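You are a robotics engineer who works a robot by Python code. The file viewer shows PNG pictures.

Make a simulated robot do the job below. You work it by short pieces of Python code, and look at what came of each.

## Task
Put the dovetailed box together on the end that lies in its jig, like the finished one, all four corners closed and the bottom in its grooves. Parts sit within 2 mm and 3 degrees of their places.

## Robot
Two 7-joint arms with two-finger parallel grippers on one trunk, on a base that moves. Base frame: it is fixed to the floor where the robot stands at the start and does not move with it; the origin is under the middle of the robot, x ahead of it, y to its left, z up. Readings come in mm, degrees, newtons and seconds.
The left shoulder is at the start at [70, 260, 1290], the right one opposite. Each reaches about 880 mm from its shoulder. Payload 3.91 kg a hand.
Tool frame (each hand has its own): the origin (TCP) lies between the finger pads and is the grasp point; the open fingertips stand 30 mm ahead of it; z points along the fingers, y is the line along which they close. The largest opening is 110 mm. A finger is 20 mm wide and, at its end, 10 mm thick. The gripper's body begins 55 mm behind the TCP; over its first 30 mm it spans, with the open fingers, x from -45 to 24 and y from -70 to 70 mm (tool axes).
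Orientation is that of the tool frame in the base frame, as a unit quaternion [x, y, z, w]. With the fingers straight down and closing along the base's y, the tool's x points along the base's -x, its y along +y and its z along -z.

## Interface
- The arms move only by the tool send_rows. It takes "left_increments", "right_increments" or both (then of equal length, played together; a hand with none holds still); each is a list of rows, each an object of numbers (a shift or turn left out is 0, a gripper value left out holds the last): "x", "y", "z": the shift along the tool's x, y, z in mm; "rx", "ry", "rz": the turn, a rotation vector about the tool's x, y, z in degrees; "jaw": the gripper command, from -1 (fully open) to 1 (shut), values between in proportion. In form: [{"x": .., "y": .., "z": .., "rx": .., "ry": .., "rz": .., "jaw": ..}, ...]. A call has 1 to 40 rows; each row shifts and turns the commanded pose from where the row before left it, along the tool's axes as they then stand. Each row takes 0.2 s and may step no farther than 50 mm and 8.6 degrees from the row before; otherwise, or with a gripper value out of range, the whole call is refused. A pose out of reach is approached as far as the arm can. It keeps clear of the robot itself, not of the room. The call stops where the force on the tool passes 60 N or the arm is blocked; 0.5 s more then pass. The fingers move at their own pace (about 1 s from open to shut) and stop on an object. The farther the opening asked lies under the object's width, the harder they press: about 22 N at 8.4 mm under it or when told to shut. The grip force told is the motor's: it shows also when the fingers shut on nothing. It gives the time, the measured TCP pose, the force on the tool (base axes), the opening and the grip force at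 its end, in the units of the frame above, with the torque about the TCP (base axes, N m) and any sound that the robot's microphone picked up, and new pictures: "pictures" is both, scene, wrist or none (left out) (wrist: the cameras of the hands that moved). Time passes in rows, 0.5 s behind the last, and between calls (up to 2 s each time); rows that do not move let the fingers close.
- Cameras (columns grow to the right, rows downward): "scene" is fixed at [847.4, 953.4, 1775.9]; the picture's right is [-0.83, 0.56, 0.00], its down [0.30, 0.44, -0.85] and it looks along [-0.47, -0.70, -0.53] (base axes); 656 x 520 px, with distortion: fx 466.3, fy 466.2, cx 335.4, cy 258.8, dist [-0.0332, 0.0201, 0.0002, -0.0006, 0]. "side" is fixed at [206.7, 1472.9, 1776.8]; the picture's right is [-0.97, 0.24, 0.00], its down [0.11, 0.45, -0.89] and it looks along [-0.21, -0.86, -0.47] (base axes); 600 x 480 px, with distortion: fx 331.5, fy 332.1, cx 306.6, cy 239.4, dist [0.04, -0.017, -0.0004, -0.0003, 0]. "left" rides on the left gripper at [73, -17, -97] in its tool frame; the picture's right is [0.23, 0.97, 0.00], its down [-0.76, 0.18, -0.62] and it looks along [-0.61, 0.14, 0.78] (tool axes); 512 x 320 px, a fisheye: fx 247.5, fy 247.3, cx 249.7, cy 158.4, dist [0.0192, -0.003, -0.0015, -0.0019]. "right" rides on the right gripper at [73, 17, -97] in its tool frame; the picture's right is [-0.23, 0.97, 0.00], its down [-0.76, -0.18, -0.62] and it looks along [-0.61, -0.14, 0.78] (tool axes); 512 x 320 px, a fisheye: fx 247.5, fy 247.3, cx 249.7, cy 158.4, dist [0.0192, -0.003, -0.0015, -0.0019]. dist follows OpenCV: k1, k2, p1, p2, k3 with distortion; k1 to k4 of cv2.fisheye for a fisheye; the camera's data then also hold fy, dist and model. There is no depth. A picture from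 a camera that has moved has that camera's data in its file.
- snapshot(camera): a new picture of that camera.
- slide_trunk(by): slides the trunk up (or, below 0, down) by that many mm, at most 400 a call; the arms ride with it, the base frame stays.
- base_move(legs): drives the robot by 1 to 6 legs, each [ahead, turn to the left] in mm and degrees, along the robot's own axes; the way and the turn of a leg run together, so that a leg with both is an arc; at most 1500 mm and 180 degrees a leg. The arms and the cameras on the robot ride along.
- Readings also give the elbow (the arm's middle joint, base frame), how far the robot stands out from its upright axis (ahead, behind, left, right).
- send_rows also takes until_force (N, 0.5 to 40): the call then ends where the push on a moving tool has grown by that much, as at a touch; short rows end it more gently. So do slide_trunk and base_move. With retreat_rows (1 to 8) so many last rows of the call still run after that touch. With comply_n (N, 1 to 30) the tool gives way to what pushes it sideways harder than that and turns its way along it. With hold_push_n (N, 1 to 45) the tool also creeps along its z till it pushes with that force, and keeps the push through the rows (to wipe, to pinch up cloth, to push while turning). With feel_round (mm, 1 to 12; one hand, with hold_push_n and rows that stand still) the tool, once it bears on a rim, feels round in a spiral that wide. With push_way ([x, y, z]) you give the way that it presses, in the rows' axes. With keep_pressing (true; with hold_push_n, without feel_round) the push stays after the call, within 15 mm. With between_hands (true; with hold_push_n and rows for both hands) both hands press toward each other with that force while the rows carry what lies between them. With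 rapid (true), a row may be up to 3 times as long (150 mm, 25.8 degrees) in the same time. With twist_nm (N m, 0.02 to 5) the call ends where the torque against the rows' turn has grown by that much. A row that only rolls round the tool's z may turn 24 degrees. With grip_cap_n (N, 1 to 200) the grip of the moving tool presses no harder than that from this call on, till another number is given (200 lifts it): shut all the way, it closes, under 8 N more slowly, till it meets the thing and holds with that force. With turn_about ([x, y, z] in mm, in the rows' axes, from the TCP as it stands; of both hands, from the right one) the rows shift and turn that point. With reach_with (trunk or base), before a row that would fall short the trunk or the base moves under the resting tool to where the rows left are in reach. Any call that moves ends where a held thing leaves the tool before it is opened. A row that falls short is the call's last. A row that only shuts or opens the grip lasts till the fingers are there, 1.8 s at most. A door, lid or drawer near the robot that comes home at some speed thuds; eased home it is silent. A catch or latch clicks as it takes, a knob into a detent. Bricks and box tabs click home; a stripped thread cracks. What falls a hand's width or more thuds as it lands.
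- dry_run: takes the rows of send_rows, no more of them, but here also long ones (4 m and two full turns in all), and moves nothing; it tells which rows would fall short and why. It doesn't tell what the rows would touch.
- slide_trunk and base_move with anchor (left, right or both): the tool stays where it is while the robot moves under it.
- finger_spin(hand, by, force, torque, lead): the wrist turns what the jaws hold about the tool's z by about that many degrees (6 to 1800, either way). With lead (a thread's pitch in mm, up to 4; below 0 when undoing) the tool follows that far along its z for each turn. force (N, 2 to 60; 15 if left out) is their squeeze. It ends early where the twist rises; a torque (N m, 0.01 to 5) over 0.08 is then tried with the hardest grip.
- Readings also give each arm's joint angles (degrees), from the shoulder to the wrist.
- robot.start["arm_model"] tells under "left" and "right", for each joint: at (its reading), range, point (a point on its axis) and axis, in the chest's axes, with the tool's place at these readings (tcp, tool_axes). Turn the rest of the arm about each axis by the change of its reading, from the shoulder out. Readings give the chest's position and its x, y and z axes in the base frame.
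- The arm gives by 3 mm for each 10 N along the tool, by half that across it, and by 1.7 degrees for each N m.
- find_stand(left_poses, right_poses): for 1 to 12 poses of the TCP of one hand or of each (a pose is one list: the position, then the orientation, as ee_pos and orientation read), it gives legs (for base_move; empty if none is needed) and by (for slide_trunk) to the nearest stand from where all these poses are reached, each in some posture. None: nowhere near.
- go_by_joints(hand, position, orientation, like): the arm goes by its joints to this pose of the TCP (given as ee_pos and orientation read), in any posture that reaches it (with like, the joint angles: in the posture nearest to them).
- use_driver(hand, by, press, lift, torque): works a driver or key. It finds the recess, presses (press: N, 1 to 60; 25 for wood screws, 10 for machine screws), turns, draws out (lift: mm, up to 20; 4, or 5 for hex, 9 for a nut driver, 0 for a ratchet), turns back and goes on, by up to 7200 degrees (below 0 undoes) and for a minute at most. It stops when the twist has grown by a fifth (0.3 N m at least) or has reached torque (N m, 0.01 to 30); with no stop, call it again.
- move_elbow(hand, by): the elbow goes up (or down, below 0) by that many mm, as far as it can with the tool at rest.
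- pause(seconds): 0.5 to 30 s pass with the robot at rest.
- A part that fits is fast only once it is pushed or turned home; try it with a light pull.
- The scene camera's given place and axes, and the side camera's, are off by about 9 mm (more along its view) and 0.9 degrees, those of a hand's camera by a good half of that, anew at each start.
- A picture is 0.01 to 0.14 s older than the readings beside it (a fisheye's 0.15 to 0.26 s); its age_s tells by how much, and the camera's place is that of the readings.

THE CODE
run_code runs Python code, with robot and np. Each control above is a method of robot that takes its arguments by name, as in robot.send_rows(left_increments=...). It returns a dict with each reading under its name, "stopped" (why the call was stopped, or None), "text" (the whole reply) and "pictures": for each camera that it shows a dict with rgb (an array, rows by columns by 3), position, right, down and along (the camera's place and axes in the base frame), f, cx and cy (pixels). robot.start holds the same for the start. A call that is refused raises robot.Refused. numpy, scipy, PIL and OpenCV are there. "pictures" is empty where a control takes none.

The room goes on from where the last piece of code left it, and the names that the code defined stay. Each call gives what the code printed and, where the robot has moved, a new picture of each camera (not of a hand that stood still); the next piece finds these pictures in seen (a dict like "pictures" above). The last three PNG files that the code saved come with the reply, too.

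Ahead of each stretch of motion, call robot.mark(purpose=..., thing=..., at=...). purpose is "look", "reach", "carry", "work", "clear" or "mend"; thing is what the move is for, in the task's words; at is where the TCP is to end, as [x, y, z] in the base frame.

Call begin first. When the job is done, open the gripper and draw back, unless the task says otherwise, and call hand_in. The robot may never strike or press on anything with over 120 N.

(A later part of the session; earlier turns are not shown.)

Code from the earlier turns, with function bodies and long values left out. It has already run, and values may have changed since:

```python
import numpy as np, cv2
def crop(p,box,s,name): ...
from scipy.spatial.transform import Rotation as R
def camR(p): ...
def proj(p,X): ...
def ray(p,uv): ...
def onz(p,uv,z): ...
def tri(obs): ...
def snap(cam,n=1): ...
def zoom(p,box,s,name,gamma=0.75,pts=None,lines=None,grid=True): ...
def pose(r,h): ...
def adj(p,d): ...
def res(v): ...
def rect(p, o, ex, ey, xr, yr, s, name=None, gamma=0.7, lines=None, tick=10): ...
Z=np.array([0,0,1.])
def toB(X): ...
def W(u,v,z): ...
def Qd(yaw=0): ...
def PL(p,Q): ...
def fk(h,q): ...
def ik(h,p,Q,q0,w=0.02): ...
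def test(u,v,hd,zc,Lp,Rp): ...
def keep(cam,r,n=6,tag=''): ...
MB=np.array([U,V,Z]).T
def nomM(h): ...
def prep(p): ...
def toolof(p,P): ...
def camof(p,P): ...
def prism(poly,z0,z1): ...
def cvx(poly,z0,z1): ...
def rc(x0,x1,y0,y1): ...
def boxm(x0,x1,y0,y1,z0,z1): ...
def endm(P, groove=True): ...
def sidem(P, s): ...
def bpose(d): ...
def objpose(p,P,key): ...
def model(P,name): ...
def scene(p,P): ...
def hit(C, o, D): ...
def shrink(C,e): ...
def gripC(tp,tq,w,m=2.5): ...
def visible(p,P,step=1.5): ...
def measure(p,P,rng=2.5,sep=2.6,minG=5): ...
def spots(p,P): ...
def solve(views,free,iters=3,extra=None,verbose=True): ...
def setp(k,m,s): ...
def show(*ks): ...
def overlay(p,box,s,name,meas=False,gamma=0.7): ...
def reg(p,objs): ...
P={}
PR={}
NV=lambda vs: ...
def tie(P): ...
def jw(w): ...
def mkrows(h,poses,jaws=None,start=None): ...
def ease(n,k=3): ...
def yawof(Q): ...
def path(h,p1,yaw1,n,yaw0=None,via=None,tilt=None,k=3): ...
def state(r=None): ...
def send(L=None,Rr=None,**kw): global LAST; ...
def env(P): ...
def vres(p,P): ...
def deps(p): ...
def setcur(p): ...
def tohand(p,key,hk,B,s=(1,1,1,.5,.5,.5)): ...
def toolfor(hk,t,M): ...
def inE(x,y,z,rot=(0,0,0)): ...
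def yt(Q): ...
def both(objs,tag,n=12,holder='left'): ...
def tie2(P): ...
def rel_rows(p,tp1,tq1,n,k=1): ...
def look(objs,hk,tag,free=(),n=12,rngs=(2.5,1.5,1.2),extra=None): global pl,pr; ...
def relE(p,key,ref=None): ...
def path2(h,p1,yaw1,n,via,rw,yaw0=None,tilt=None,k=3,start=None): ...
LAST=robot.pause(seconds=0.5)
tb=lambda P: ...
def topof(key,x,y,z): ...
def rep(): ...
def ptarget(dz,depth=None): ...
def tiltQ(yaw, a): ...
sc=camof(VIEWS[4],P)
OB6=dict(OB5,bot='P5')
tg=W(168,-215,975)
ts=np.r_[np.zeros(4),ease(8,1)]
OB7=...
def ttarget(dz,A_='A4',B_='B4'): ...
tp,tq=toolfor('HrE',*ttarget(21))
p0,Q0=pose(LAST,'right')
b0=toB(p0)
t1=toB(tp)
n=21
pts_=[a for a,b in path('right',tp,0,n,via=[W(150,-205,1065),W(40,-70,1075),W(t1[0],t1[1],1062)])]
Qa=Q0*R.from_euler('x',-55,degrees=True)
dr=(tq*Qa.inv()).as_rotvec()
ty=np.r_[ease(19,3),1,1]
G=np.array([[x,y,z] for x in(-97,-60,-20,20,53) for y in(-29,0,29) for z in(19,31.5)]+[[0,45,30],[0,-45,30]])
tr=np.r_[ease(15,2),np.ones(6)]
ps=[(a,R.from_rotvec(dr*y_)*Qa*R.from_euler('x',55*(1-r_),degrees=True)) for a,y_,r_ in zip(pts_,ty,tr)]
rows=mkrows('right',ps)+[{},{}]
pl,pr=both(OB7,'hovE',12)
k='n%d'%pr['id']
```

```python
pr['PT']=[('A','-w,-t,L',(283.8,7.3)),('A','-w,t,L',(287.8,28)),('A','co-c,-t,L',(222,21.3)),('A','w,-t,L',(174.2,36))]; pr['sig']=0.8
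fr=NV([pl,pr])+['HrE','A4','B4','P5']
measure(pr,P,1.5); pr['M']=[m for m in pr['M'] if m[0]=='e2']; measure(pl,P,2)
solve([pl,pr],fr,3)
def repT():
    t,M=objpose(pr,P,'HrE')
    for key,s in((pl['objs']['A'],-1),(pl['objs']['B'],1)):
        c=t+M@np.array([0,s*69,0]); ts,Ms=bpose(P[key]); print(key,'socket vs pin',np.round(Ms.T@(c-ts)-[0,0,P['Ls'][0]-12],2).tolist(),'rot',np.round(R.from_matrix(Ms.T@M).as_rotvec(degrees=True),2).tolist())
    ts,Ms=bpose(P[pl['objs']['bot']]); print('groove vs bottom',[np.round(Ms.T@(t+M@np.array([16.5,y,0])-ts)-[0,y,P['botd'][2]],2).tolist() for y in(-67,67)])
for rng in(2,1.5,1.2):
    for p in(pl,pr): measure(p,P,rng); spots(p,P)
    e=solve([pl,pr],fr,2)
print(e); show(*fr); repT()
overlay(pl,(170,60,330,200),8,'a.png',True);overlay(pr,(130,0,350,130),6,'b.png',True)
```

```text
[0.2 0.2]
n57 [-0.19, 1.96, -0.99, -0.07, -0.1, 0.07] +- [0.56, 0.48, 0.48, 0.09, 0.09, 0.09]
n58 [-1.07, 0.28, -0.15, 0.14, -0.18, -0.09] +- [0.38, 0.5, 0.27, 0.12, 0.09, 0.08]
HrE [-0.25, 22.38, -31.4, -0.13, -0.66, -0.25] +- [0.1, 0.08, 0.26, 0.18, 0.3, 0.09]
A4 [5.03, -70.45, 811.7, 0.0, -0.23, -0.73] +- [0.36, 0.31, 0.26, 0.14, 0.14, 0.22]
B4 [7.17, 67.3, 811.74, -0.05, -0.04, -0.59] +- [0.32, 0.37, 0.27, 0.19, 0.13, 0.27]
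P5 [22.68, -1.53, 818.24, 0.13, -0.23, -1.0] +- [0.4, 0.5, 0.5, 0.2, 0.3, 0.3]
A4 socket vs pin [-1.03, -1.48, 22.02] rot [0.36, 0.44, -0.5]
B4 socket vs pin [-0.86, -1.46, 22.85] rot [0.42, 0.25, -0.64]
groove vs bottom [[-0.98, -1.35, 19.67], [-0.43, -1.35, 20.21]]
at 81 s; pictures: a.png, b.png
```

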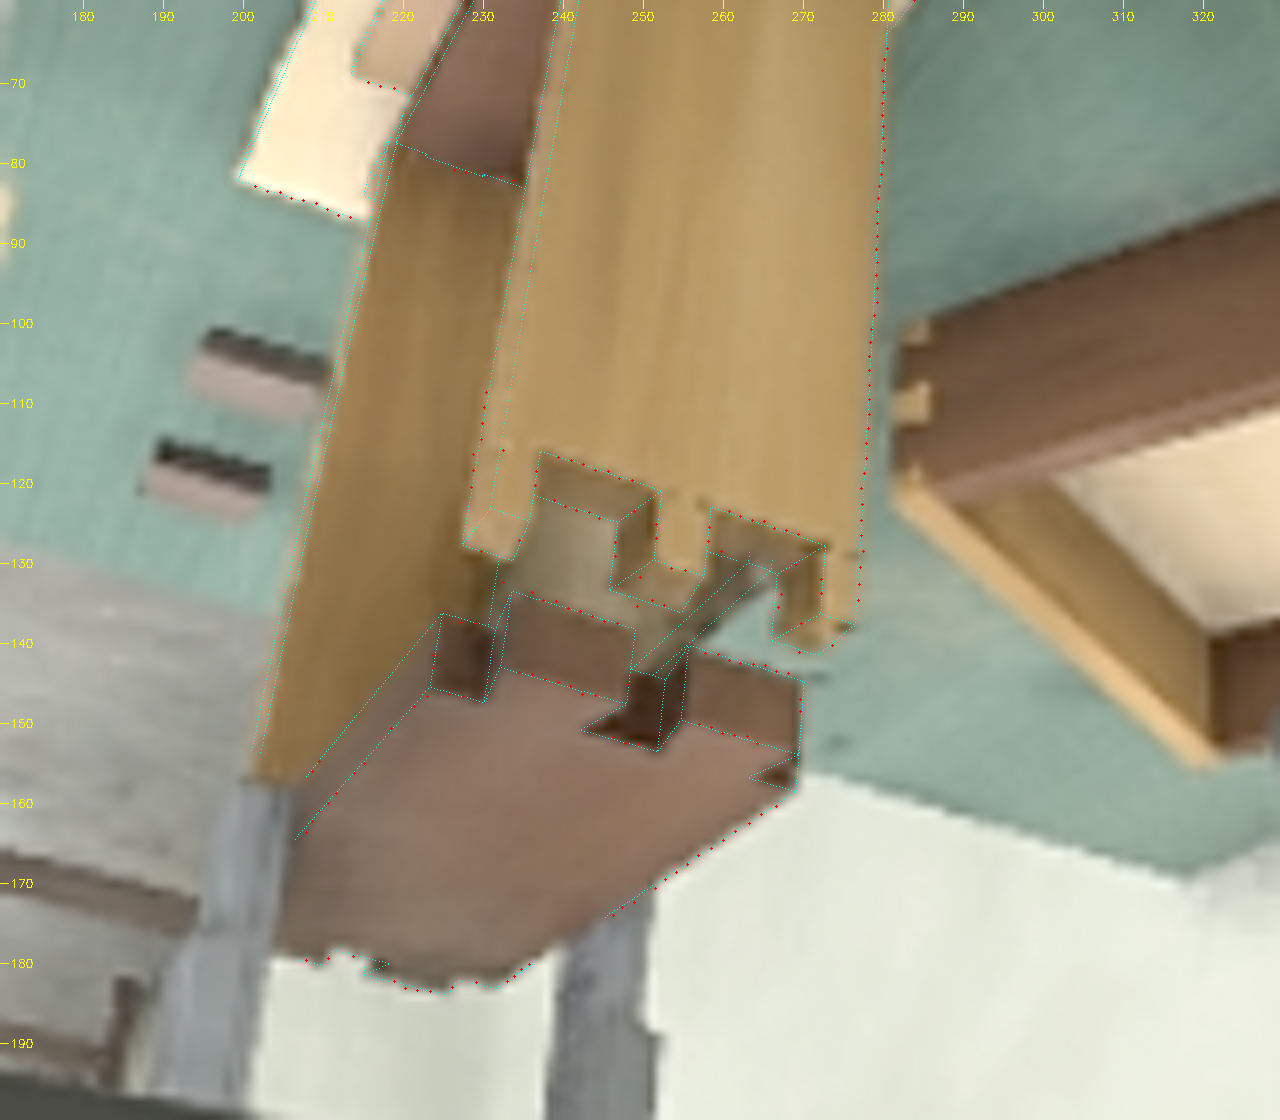

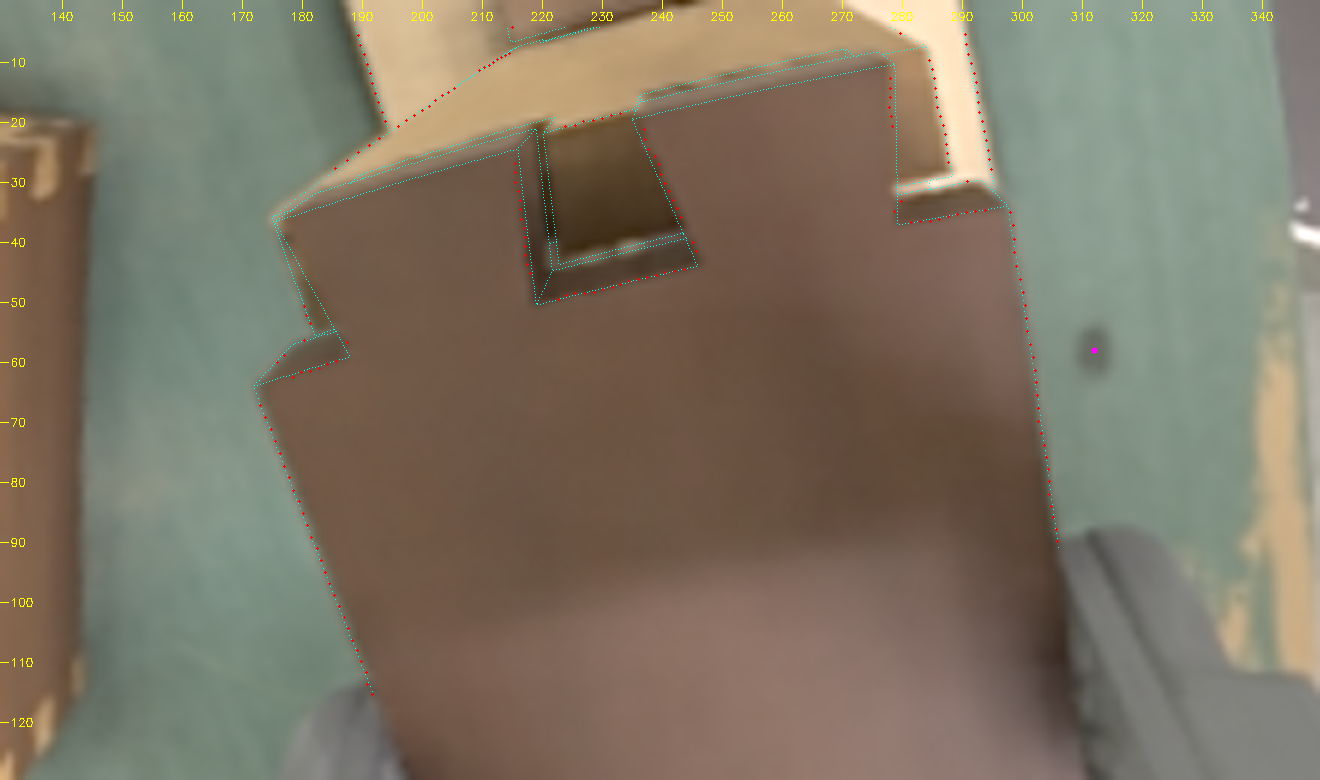

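```python
def lookT(tag,n=10,rngs=(2.5,1.5,1.2)):
    global pl,pr
    a0,b0=pl,pr; pl,pr=both(OB7,tag,n)
    for p,q in((pl,a0),(pr,b0)):
        k='n%d'%p['id']; PR[k]=(P['n%d'%q['id']].copy(),np.array([1.2,1.2,1.2,.15,.15,.15])); P[k]=PR[k][0].copy()
    for k in('A4','B4'): PR[k]=(P[k].copy(),np.array([.3,.3,.2,.2,.15,.25]))
    fr=NV([pl,pr])+['HrE','A4','B4']
    for rng in rngs:
        for p in(pl,pr): measure(p,P,rng); spots(p,P)
        e=solve([pl,pr],fr,2)
    print(e); show(*fr); repT()
    overlay(pl,(170,90,300,190),9,'a.png');overlay(pr,(150,0,330,100),7,'b.png')
PR['HrE']=(P['HrE'].copy(),np.array([.2,.3,.4,.4,.4,.15]))
tp,tq=toolfor('HrE',*ttarget(14.5))
robot.mark(purpose='carry',thing='the second end',at=tp.tolist())
rows=rel_rows(pr,tp,tq,3)+[{},{}]; print(rows)
send(None,rows,until_force=3)
lookT('nearE')
```

```text
[{'x': -0.4002139621604032, 'y': -0.2521857247612319, 'z': 1.9471433891339627, 'rx': 0.054470893186768635, 'ry': 0.09120028379152453, 'rz': -0.022464928091543934}, {'x': -0.8064289075711237, 'y': -0.5009845585023577, 'z': 3.8934858188634704, 'rx': 0.10894178637353748, 'ry': 0.18240056758304915, 'rz': -0.04492985618307952}, {'x': -0.4092154896458557, 'y': -0.24711007499097482, 'z': 1.945922795745357, 'rx': 0.054470893186768544, 'ry': 0.09120028379152456, 'rz': -0.022464928091537575}, {}, {}]
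left uvz [-40.28, 194.94, 1089.7] yaw -77.06 tilt [-27.37, -6.26] F [-0.3, -0.4, 0.4] T [0.0, 0.0, 0.01] w 109.5 0.1 [113.0, 62.0, -114.0, 138.0, -52.0, 6.0, 89.0]
right uvz [5.95, -23.63, 1035.1] yaw 89.07 tilt [0.1, 0.35] F [-0.3, 0.5, -0.8] T [-0.04, -0.04, -0.01] w 57.5 22.0 [104.0, -5.0, -108.0, 101.0, -68.0, 11.0, 108.0]
stopped None t 82.2 []
[0.1 0.2]
n59 [-0.44, 1.97, -1.0, -0.04, -0.11, 0.09] +- [0.5, 0.46, 0.43, 0.09, 0.08, 0.09]
n60 [-0.93, 0.32, -0.39, 0.16, -0.08, -0.05] +- [0.31, 0.39, 0.23, 0.09, 0.08, 0.08]
HrE [-0.22, 22.42, -31.48, -0.02, -0.59, -0.31] +- [0.1, 0.08, 0.23, 0.16, 0.26, 0.08]
A4 [5.05, -70.41, 811.71, -0.04, -0.21, -0.8] +- [0.26, 0.25, 0.18, 0.11, 0.1, 0.19]
B4 [7.15, 67.32, 811.74, -0.07, -0.06, -0.54] +- [0.25, 0.28, 0.19, 0.14, 0.1, 0.23]
A4 socket vs pin [-0.65, -0.42, 14.39] rot [0.25, 0.02, -0.46]
B4 socket vs pin [-0.22, -0.29, 14.87] rot [0.28, -0.13, -0.72]
groove vs bottom [[-0.53, -0.13, 12.17], [0.08, -0.13, 12.34]]
at 82 s; pictures: scene, right, side, a.png, b.png
```

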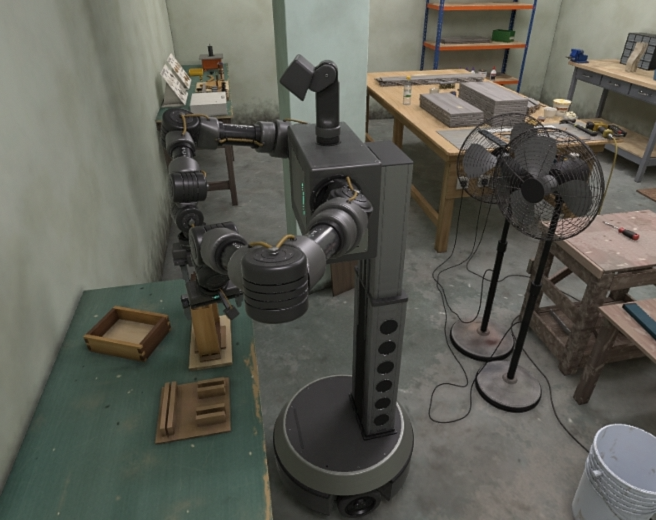

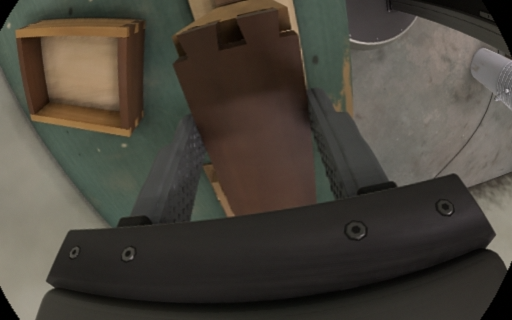

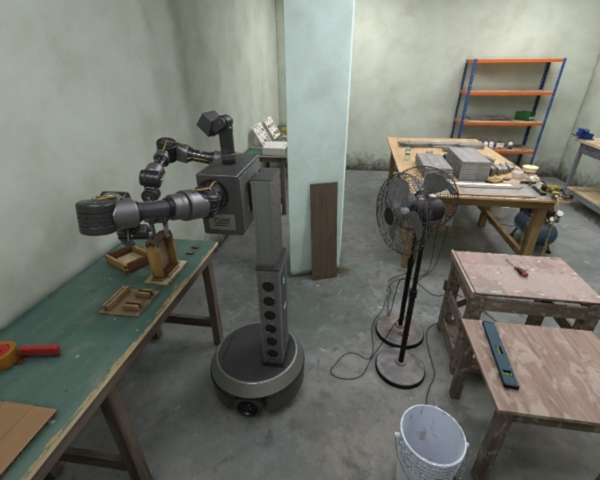

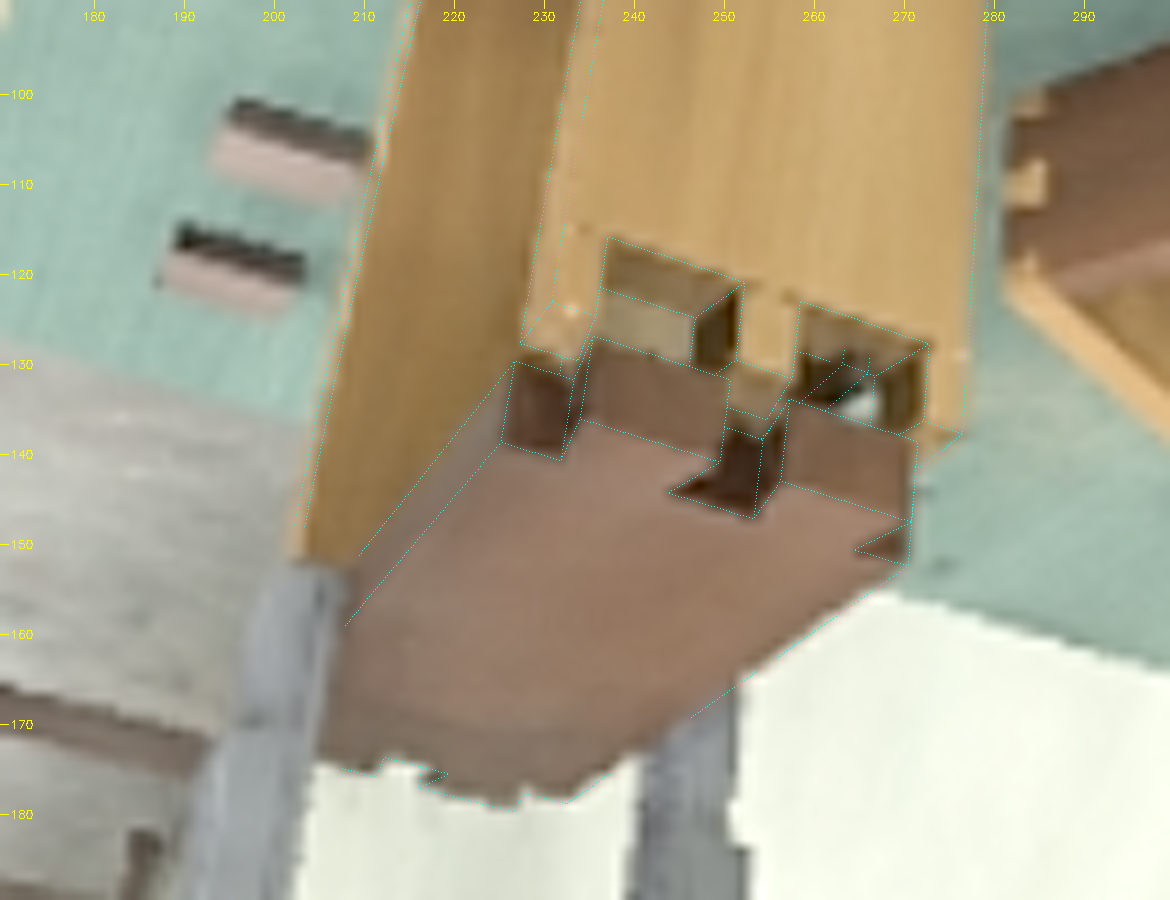

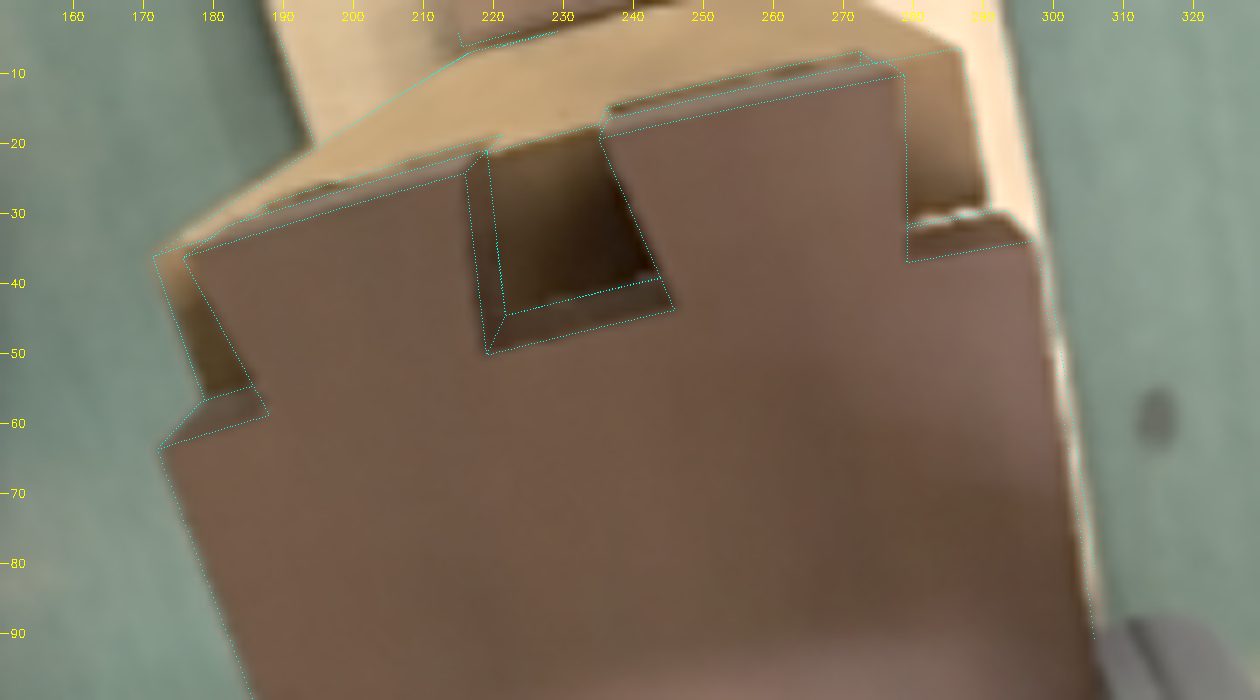

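```python
robot.mark(purpose='work',thing='the second end',at=(toolof(pr,P)[0]-Z*14.5).tolist())
send(None,[dict(x=-0.35,y=-0.45,rz=-0.2,z=0.6),dict(z=1),dict(z=1),dict(z=1),dict(z=1.5),dict(z=2),dict(z=2),dict(z=1.5),{}],until_force=5)
lookT('inE',rngs=(3,2,1.2))
```

```text
left uvz [-40.37, 194.9, 1089.8] yaw -77.06 tilt [-27.37, -6.26] F [0.6, 0.1, -0.4] T [-0.03, -0.0, -0.02] w 109.5 0.1 [113.0, 62.0, -114.0, 138.0, -52.0, 6.0, 89.0]
right uvz [8.27, -23.25, 1022.6] yaw 89.48 tilt [-0.09, 0.48] F [-0.9, -0.1, -0.5] T [-0.03, -0.0, -0.02] w 57.5 21.8 [103.0, -6.0, -109.0, 100.0, -68.0, 10.0, 106.0]
stopped None t 84.3 []
[0.1 0.1]
n61 [-0.17, 1.87, -1.18, -0.07, -0.05, 0.11] +- [0.53, 0.48, 0.44, 0.09, 0.08, 0.1]
n62 [-2.18, 0.01, 1.04, 0.15, -0.13, 0.04] +- [0.32, 0.38, 0.24, 0.09, 0.09, 0.08]
HrE [-0.26, 22.41, -31.38, -0.0, -0.76, -0.32] +- [0.1, 0.09, 0.22, 0.17, 0.28, 0.09]
A4 [5.15, -70.41, 811.74, -0.01, -0.12, -0.83] +- [0.27, 0.25, 0.18, 0.11, 0.1, 0.19]
B4 [7.16, 67.36, 811.71, -0.11, -0.04, -0.49] +- [0.25, 0.28, 0.19, 0.15, 0.11, 0.24]
A4 socket vs pin [0.17, 0.1, 3.85] rot [0.17, -0.18, 0.04]
B4 socket vs pin [-0.19, -0.02, 4.27] rot [0.27, -0.26, -0.29]
groove vs bottom [[0.65, 0.41, 1.69], [0.15, 0.41, 1.75]]
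at 84 s; pictures: scene, right, side, a.png, b.png
```

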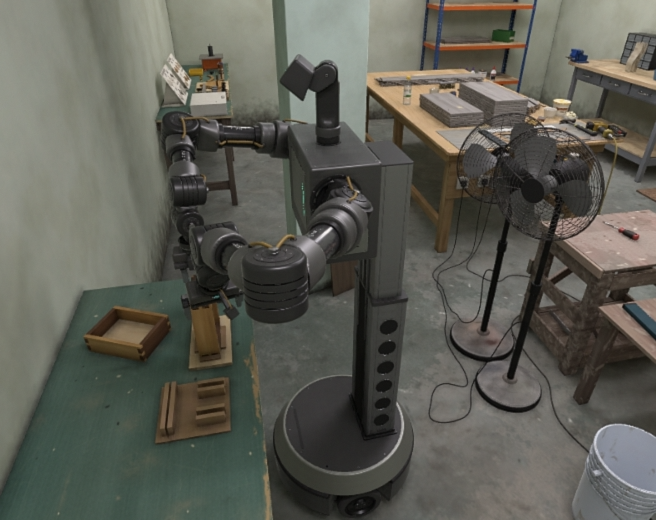

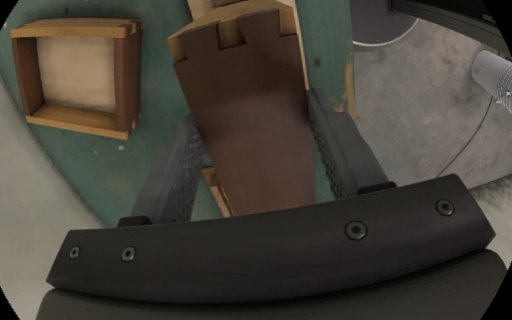

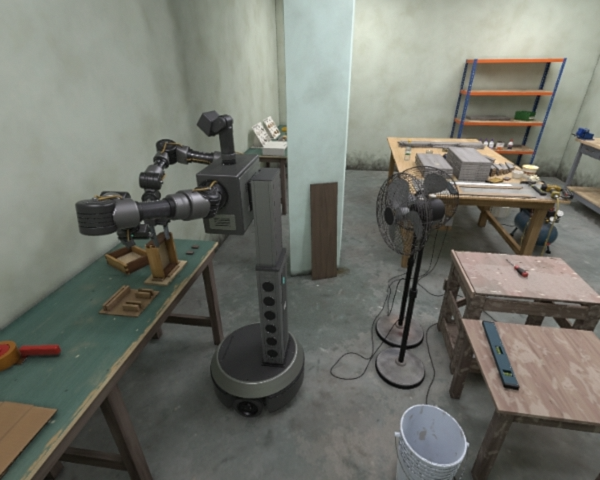

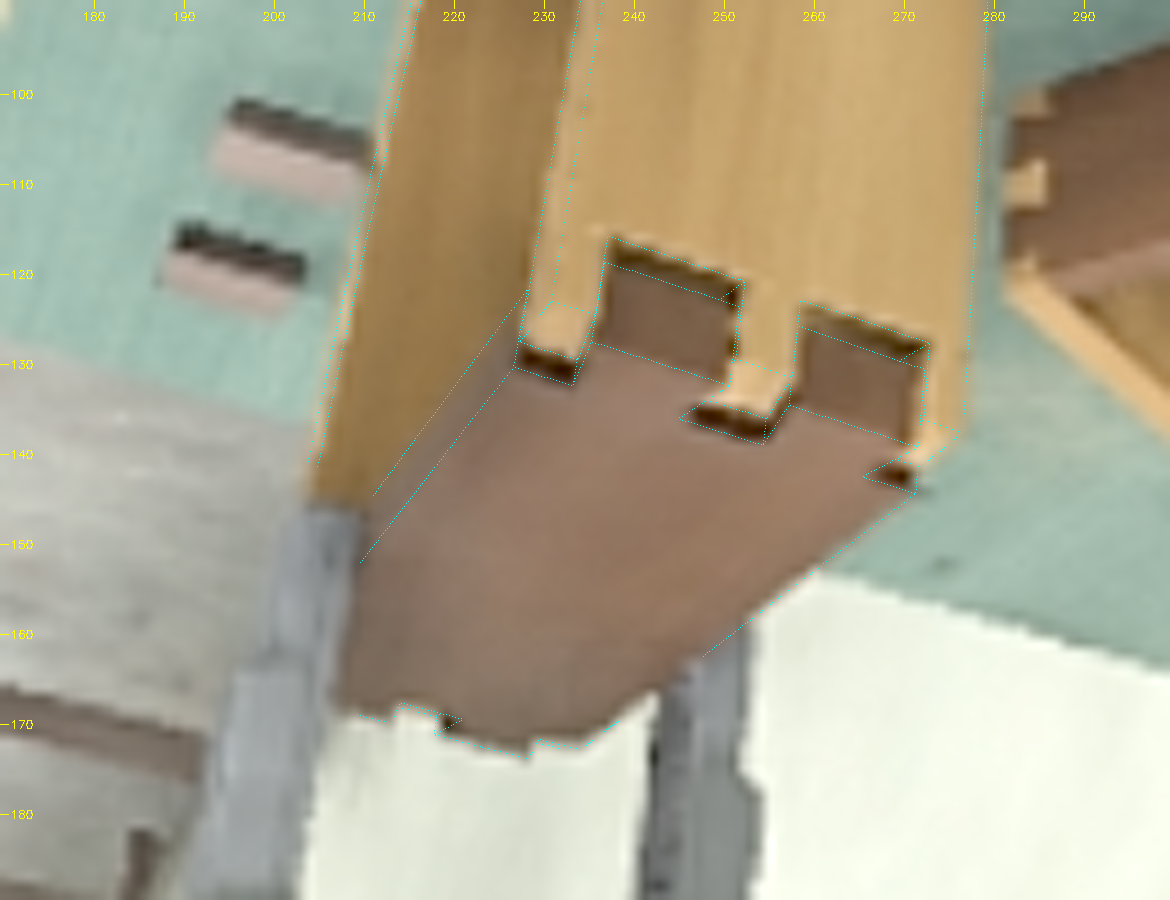

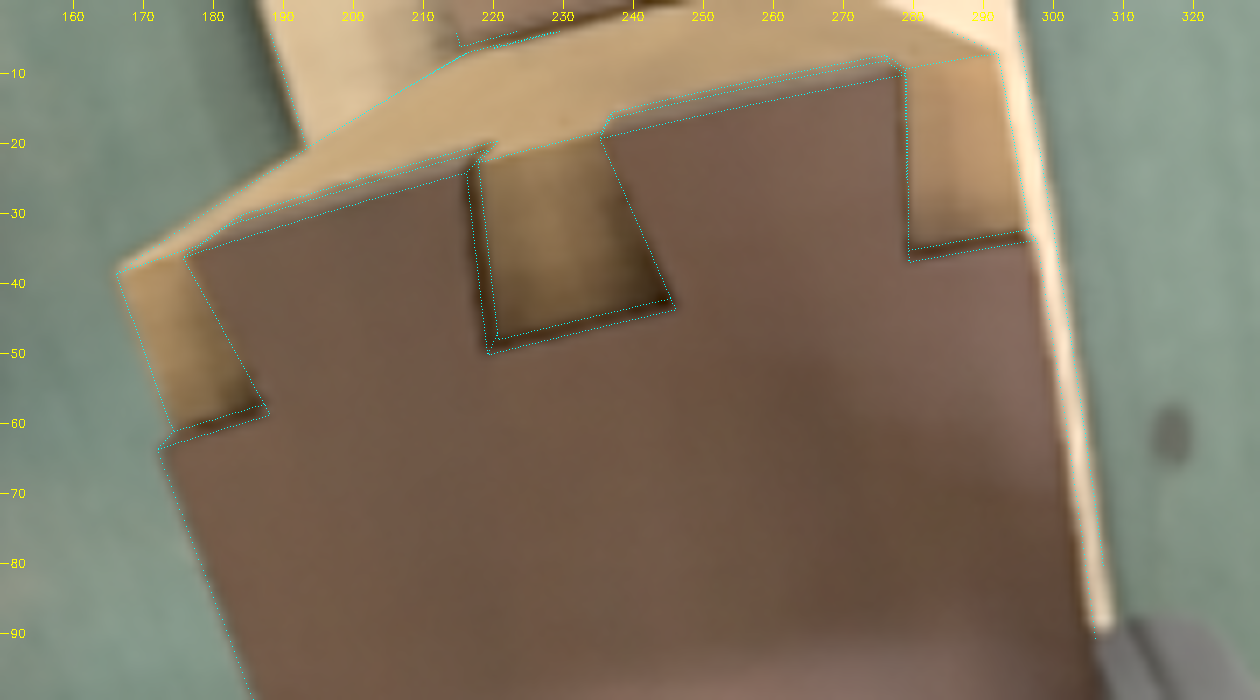

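```python
send(None,[dict(y=0.15,z=1.0)]+[dict(z=1.0)]*3+[dict(z=1.2)]*5+[{}],until_force=13)
lookT('seatE',rngs=(3,2,1.2))
```

```text
left uvz [-40.63, 195.01, 1089.9] yaw -77.06 tilt [-27.37, -6.26] F [0.2, 0.1, -0.1] T [0.01, 0.03, 0.02] w 109.5 0.0 [113.0, 62.0, -114.0, 138.0, -52.0, 6.0, 89.0]
right uvz [6.75, -22.13, 1021.2] yaw 89.48 tilt [0.07, 0.51] F [0.3, 0.1, 0.3] T [-0.06, -0.0, 0.0] w 57.5 22.3 [103.0, -6.0, -109.0, 100.0, -68.0, 10.0, 106.0]
stopped stopped in row 9 (right hand): the force on the tool changed by as much as was asked; the commanded pose now lies on the row's line, as far along as the tool got t 86.7 []
[0.1 0.1]
n63 [-0.15, 1.56, -1.26, -0.02, -0.09, 0.13] +- [0.53, 0.49, 0.44, 0.09, 0.08, 0.1]
n64 [-1.14, -0.54, -0.29, 0.15, -0.08, 0.04] +- [0.31, 0.38, 0.22, 0.09, 0.09, 0.08]
HrE [-0.25, 22.18, -31.53, -0.21, -0.75, -0.22] +- [0.1, 0.09, 0.24, 0.18, 0.3, 0.09]
A4 [5.13, -70.3, 811.78, -0.06, -0.12, -0.73] +- [0.26, 0.24, 0.18, 0.11, 0.1, 0.17]
B4 [7.13, 67.38, 811.71, -0.14, -0.08, -0.5] +- [0.25, 0.28, 0.19, 0.15, 0.11, 0.25]
A4 socket vs pin [0.33, -0.19, 0.47] rot [0.11, -0.2, 0.08]
B4 socket vs pin [-0.25, -0.12, 0.67] rot [0.19, -0.24, -0.14]
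groove vs bottom [[0.78, 0.43, -1.66], [-0.06, 0.42, -1.85]]
at 87 s; pictures: scene, side, a.png, b.png
```

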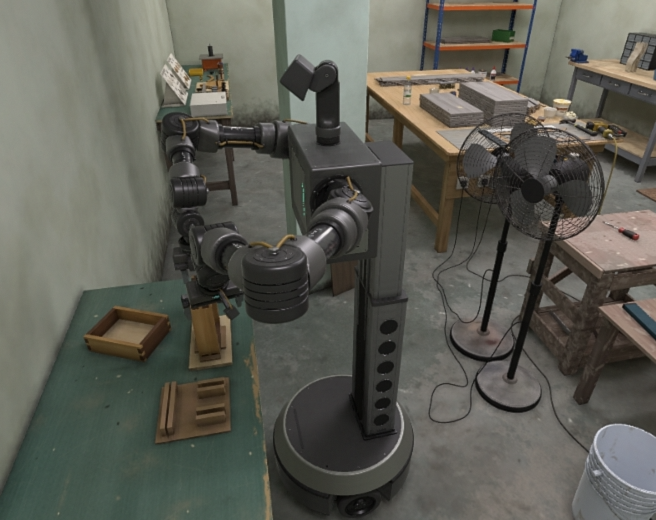

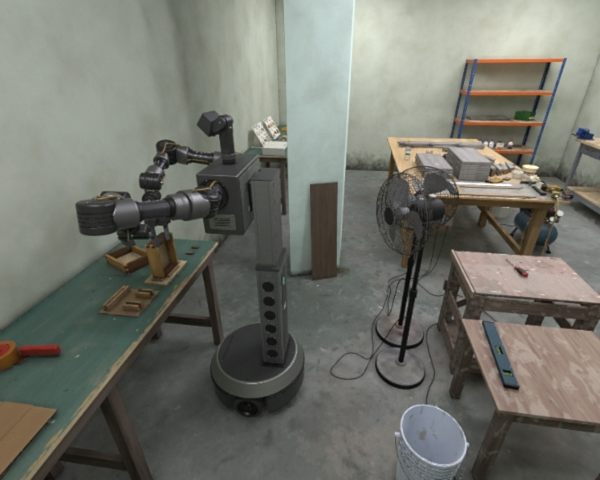

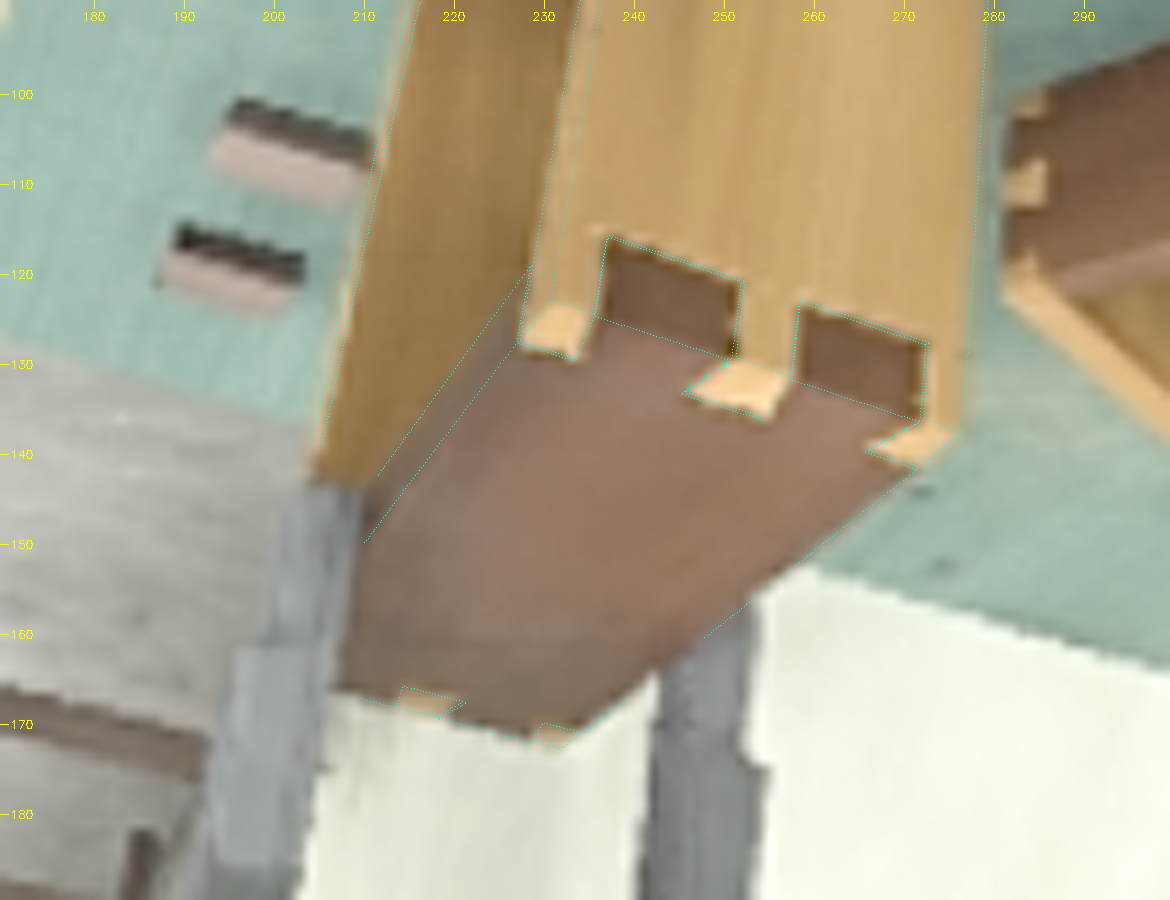

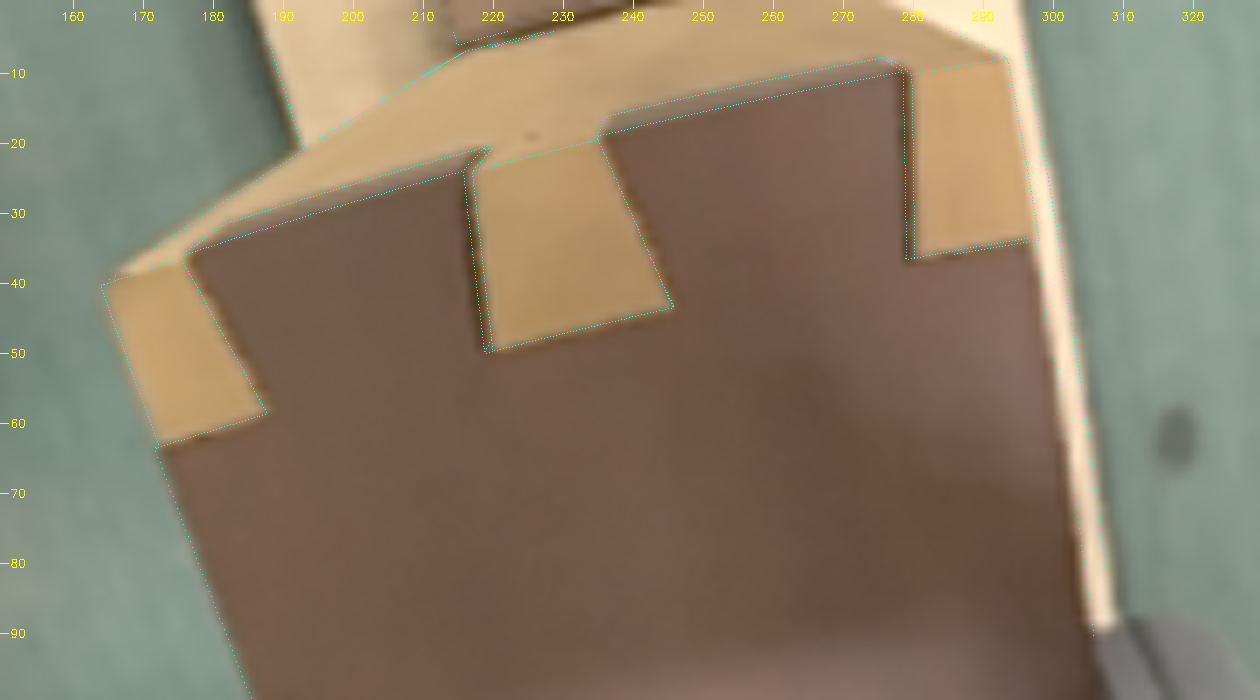

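```python
t_,M_=objpose(pr,P,'HrE'); setp('E6',np.r_[toB(t_),R.from_matrix(MB.T@M_).as_rotvec(degrees=True)],[1,1,1,.6,.6,.6])
tg=W(-10,-110,1125)
robot.mark(purpose='clear',thing='the second end',at=tg.tolist())
p0,Q0=pose(LAST,'right'); b0=toB(p0)
pts_=[a for a,b in path('right',tg,0,9,via=[W(b0[0],b0[1],1085)],k=2)]
rows=[dict(z=0.3,jaw=jw(84))]+[{}]*2+mkrows('right',[(a,Q0) for a in pts_],[None]*3+[110]*6)+[{},{}]
send(None,rows)
OB8=dict(OB7,e2='E6'); a0,b0=pl,pr
pl,pr=both(OB8,'final',12)
for p,q in((pl,a0),(pr,b0)):
    k='n%d'%p['id']; PR[k]=(P['n%d'%q['id']].copy(),np.array([1.3,1.3,1.3,.15,.15,.15])); P[k]=PR[k][0].copy()
for k in('A4','B4'): PR[k]=(P[k].copy(),np.array([.6,.6,.5,.4,.4,.4]))
fr=NV([pl,pr])+['E6','A4','B4','e1d']
for rng in(3,2,1.2):
    for p in(pl,pr): measure(p,P,rng); spots(p,P)
    e=solve([pl,pr],fr,2)
print(e)
for k,nom in(('A4',(0,-69,0)),('B4',(0,69,0)),('E6',(0,0,P['Ls'][0]-12)),('P5',(16.5,0,7))): print(k,np.round(relE(pl,k)-np.r_[nom,0,0,0],2).tolist())
show('e1d','jig')
zoom(pl,(170,0,400,200),5,'a.png',grid=False);zoom(pr,(130,0,400,220),4.5,'b.png',grid=False)
A1=snap('scene',8); zoom(A1,(70,255,260,455),5,'c.png',grid=False)
```

```text
left uvz [-40.28, 194.94, 1089.7] yaw -77.06 tilt [-27.37, -6.26] F [0.3, -0.4, 0.0] T [0.02, 0.04, -0.03] w 109.5 0.1 [113.0, 62.0, -114.0, 138.0, -52.0, 6.0, 89.0]
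right uvz [-10.26, -111.27, 1124.8] yaw 89.48 tilt [0.1, 0.35] F [0.0, 0.8, -0.1] T [0.01, -0.04, 0.01] w 110.1 0.0 [117.0, 9.0, -104.0, 118.0, -68.0, 19.0, 111.0]
stopped None t 89.9 []
[0.1 0.1]
A4 [0.73, -0.3, 0.64, 0.06, -0.09, 0.28]
B4 [0.47, -0.56, 0.62, -0.12, -0.03, 0.43]
E6 [0.26, -0.34, 1.12, -0.0, -0.06, 0.03]
P5 [0.63, -0.15, 0.08, 0.13, -0.23, -0.06]
e1d [5.56, -1.1, 811.16, 0.0, 0.0, -0.95] +- [0.5, 0.29, 0.0, 0.0, 0.0, 0.3]
jig [5.59, -1.83, 811.11, 0.0, 0.0, -0.6] +- [0.37, 0.35, 1.23, 0.0, 0.0, 0.1]
at 90 s; pictures: scene, right, side, a.png, b.png, c.png
```

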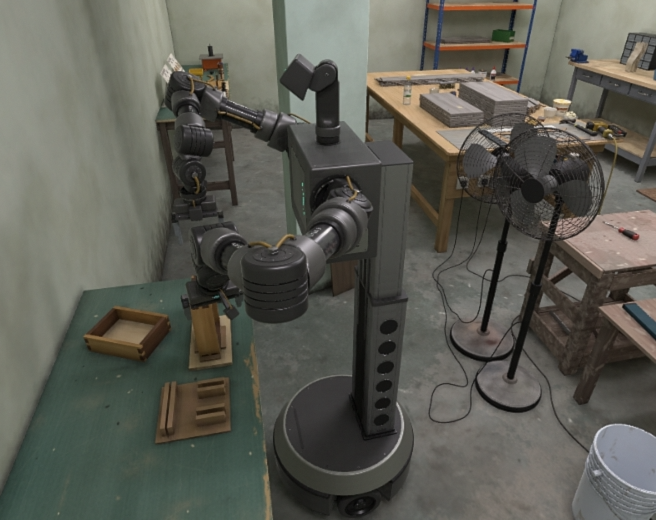

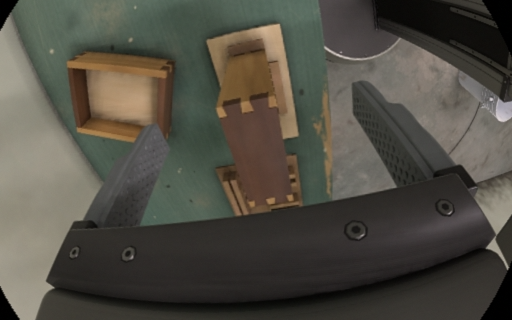

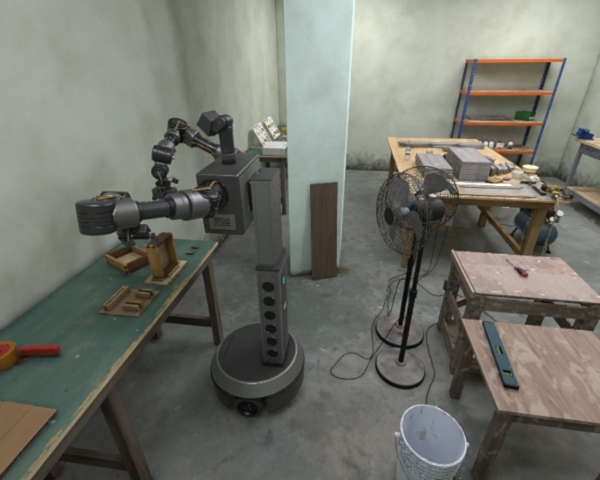

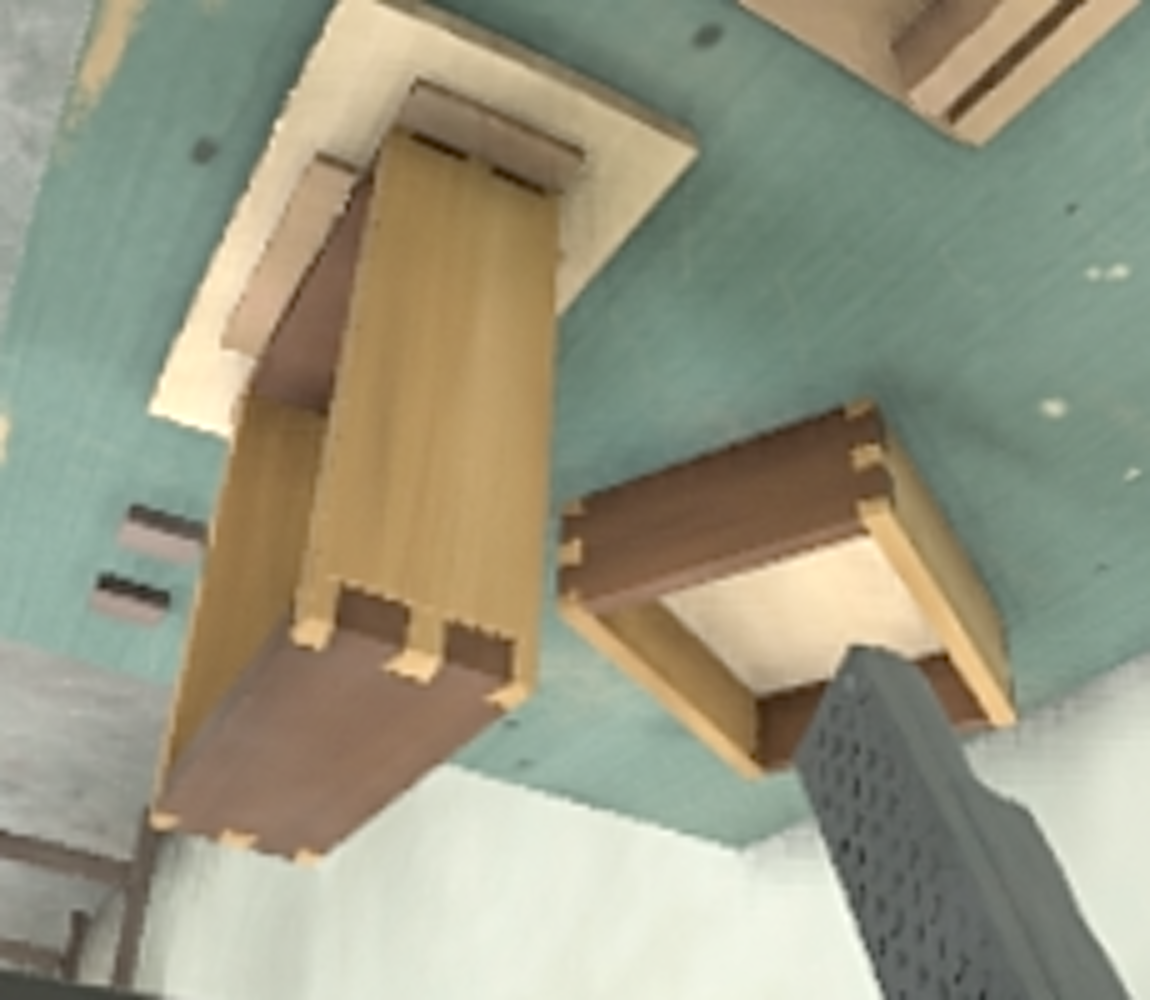

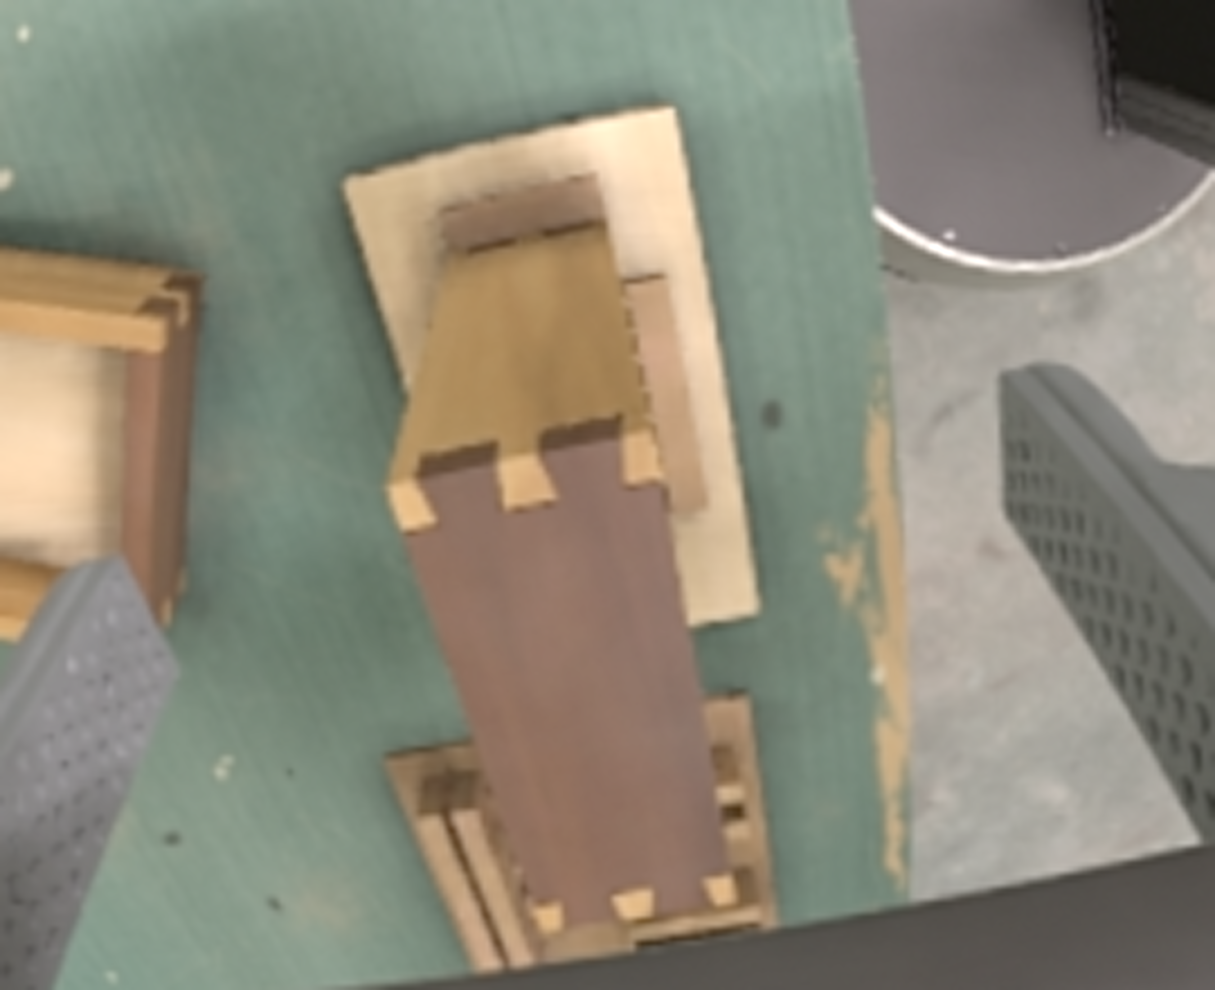

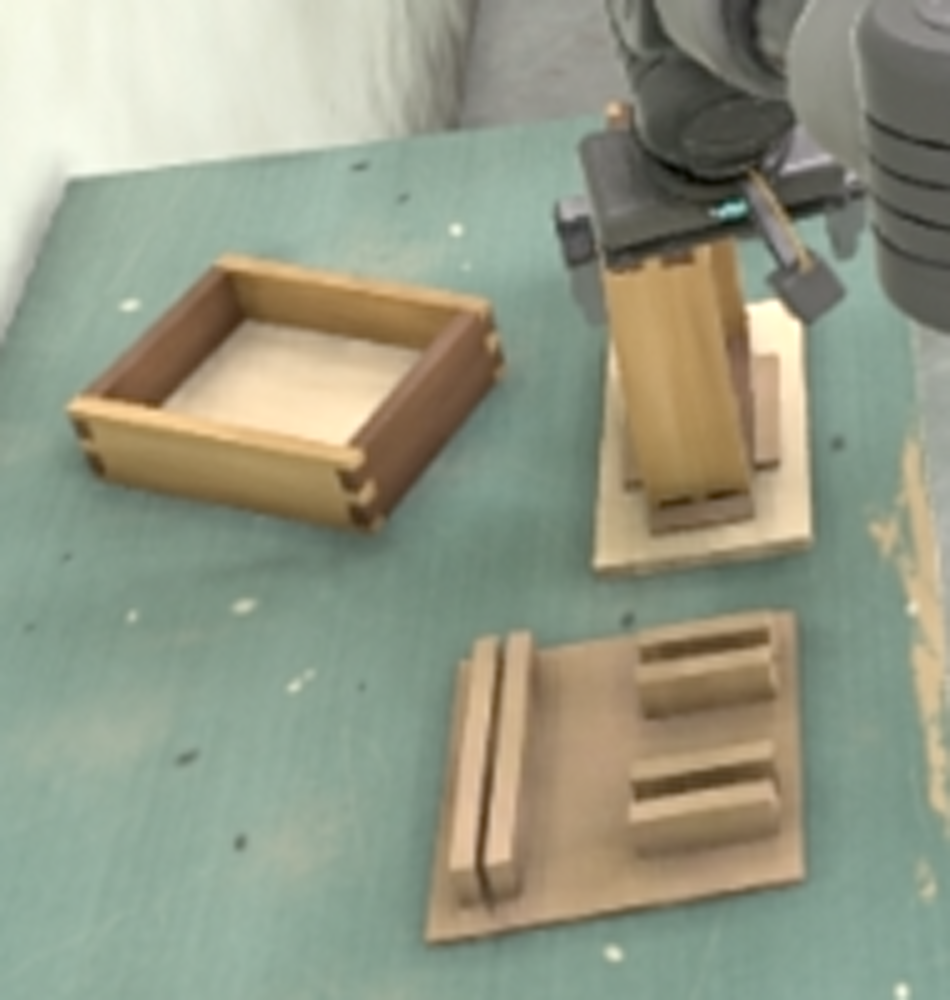

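Request:
hand_in()

```text
Handed in.
```

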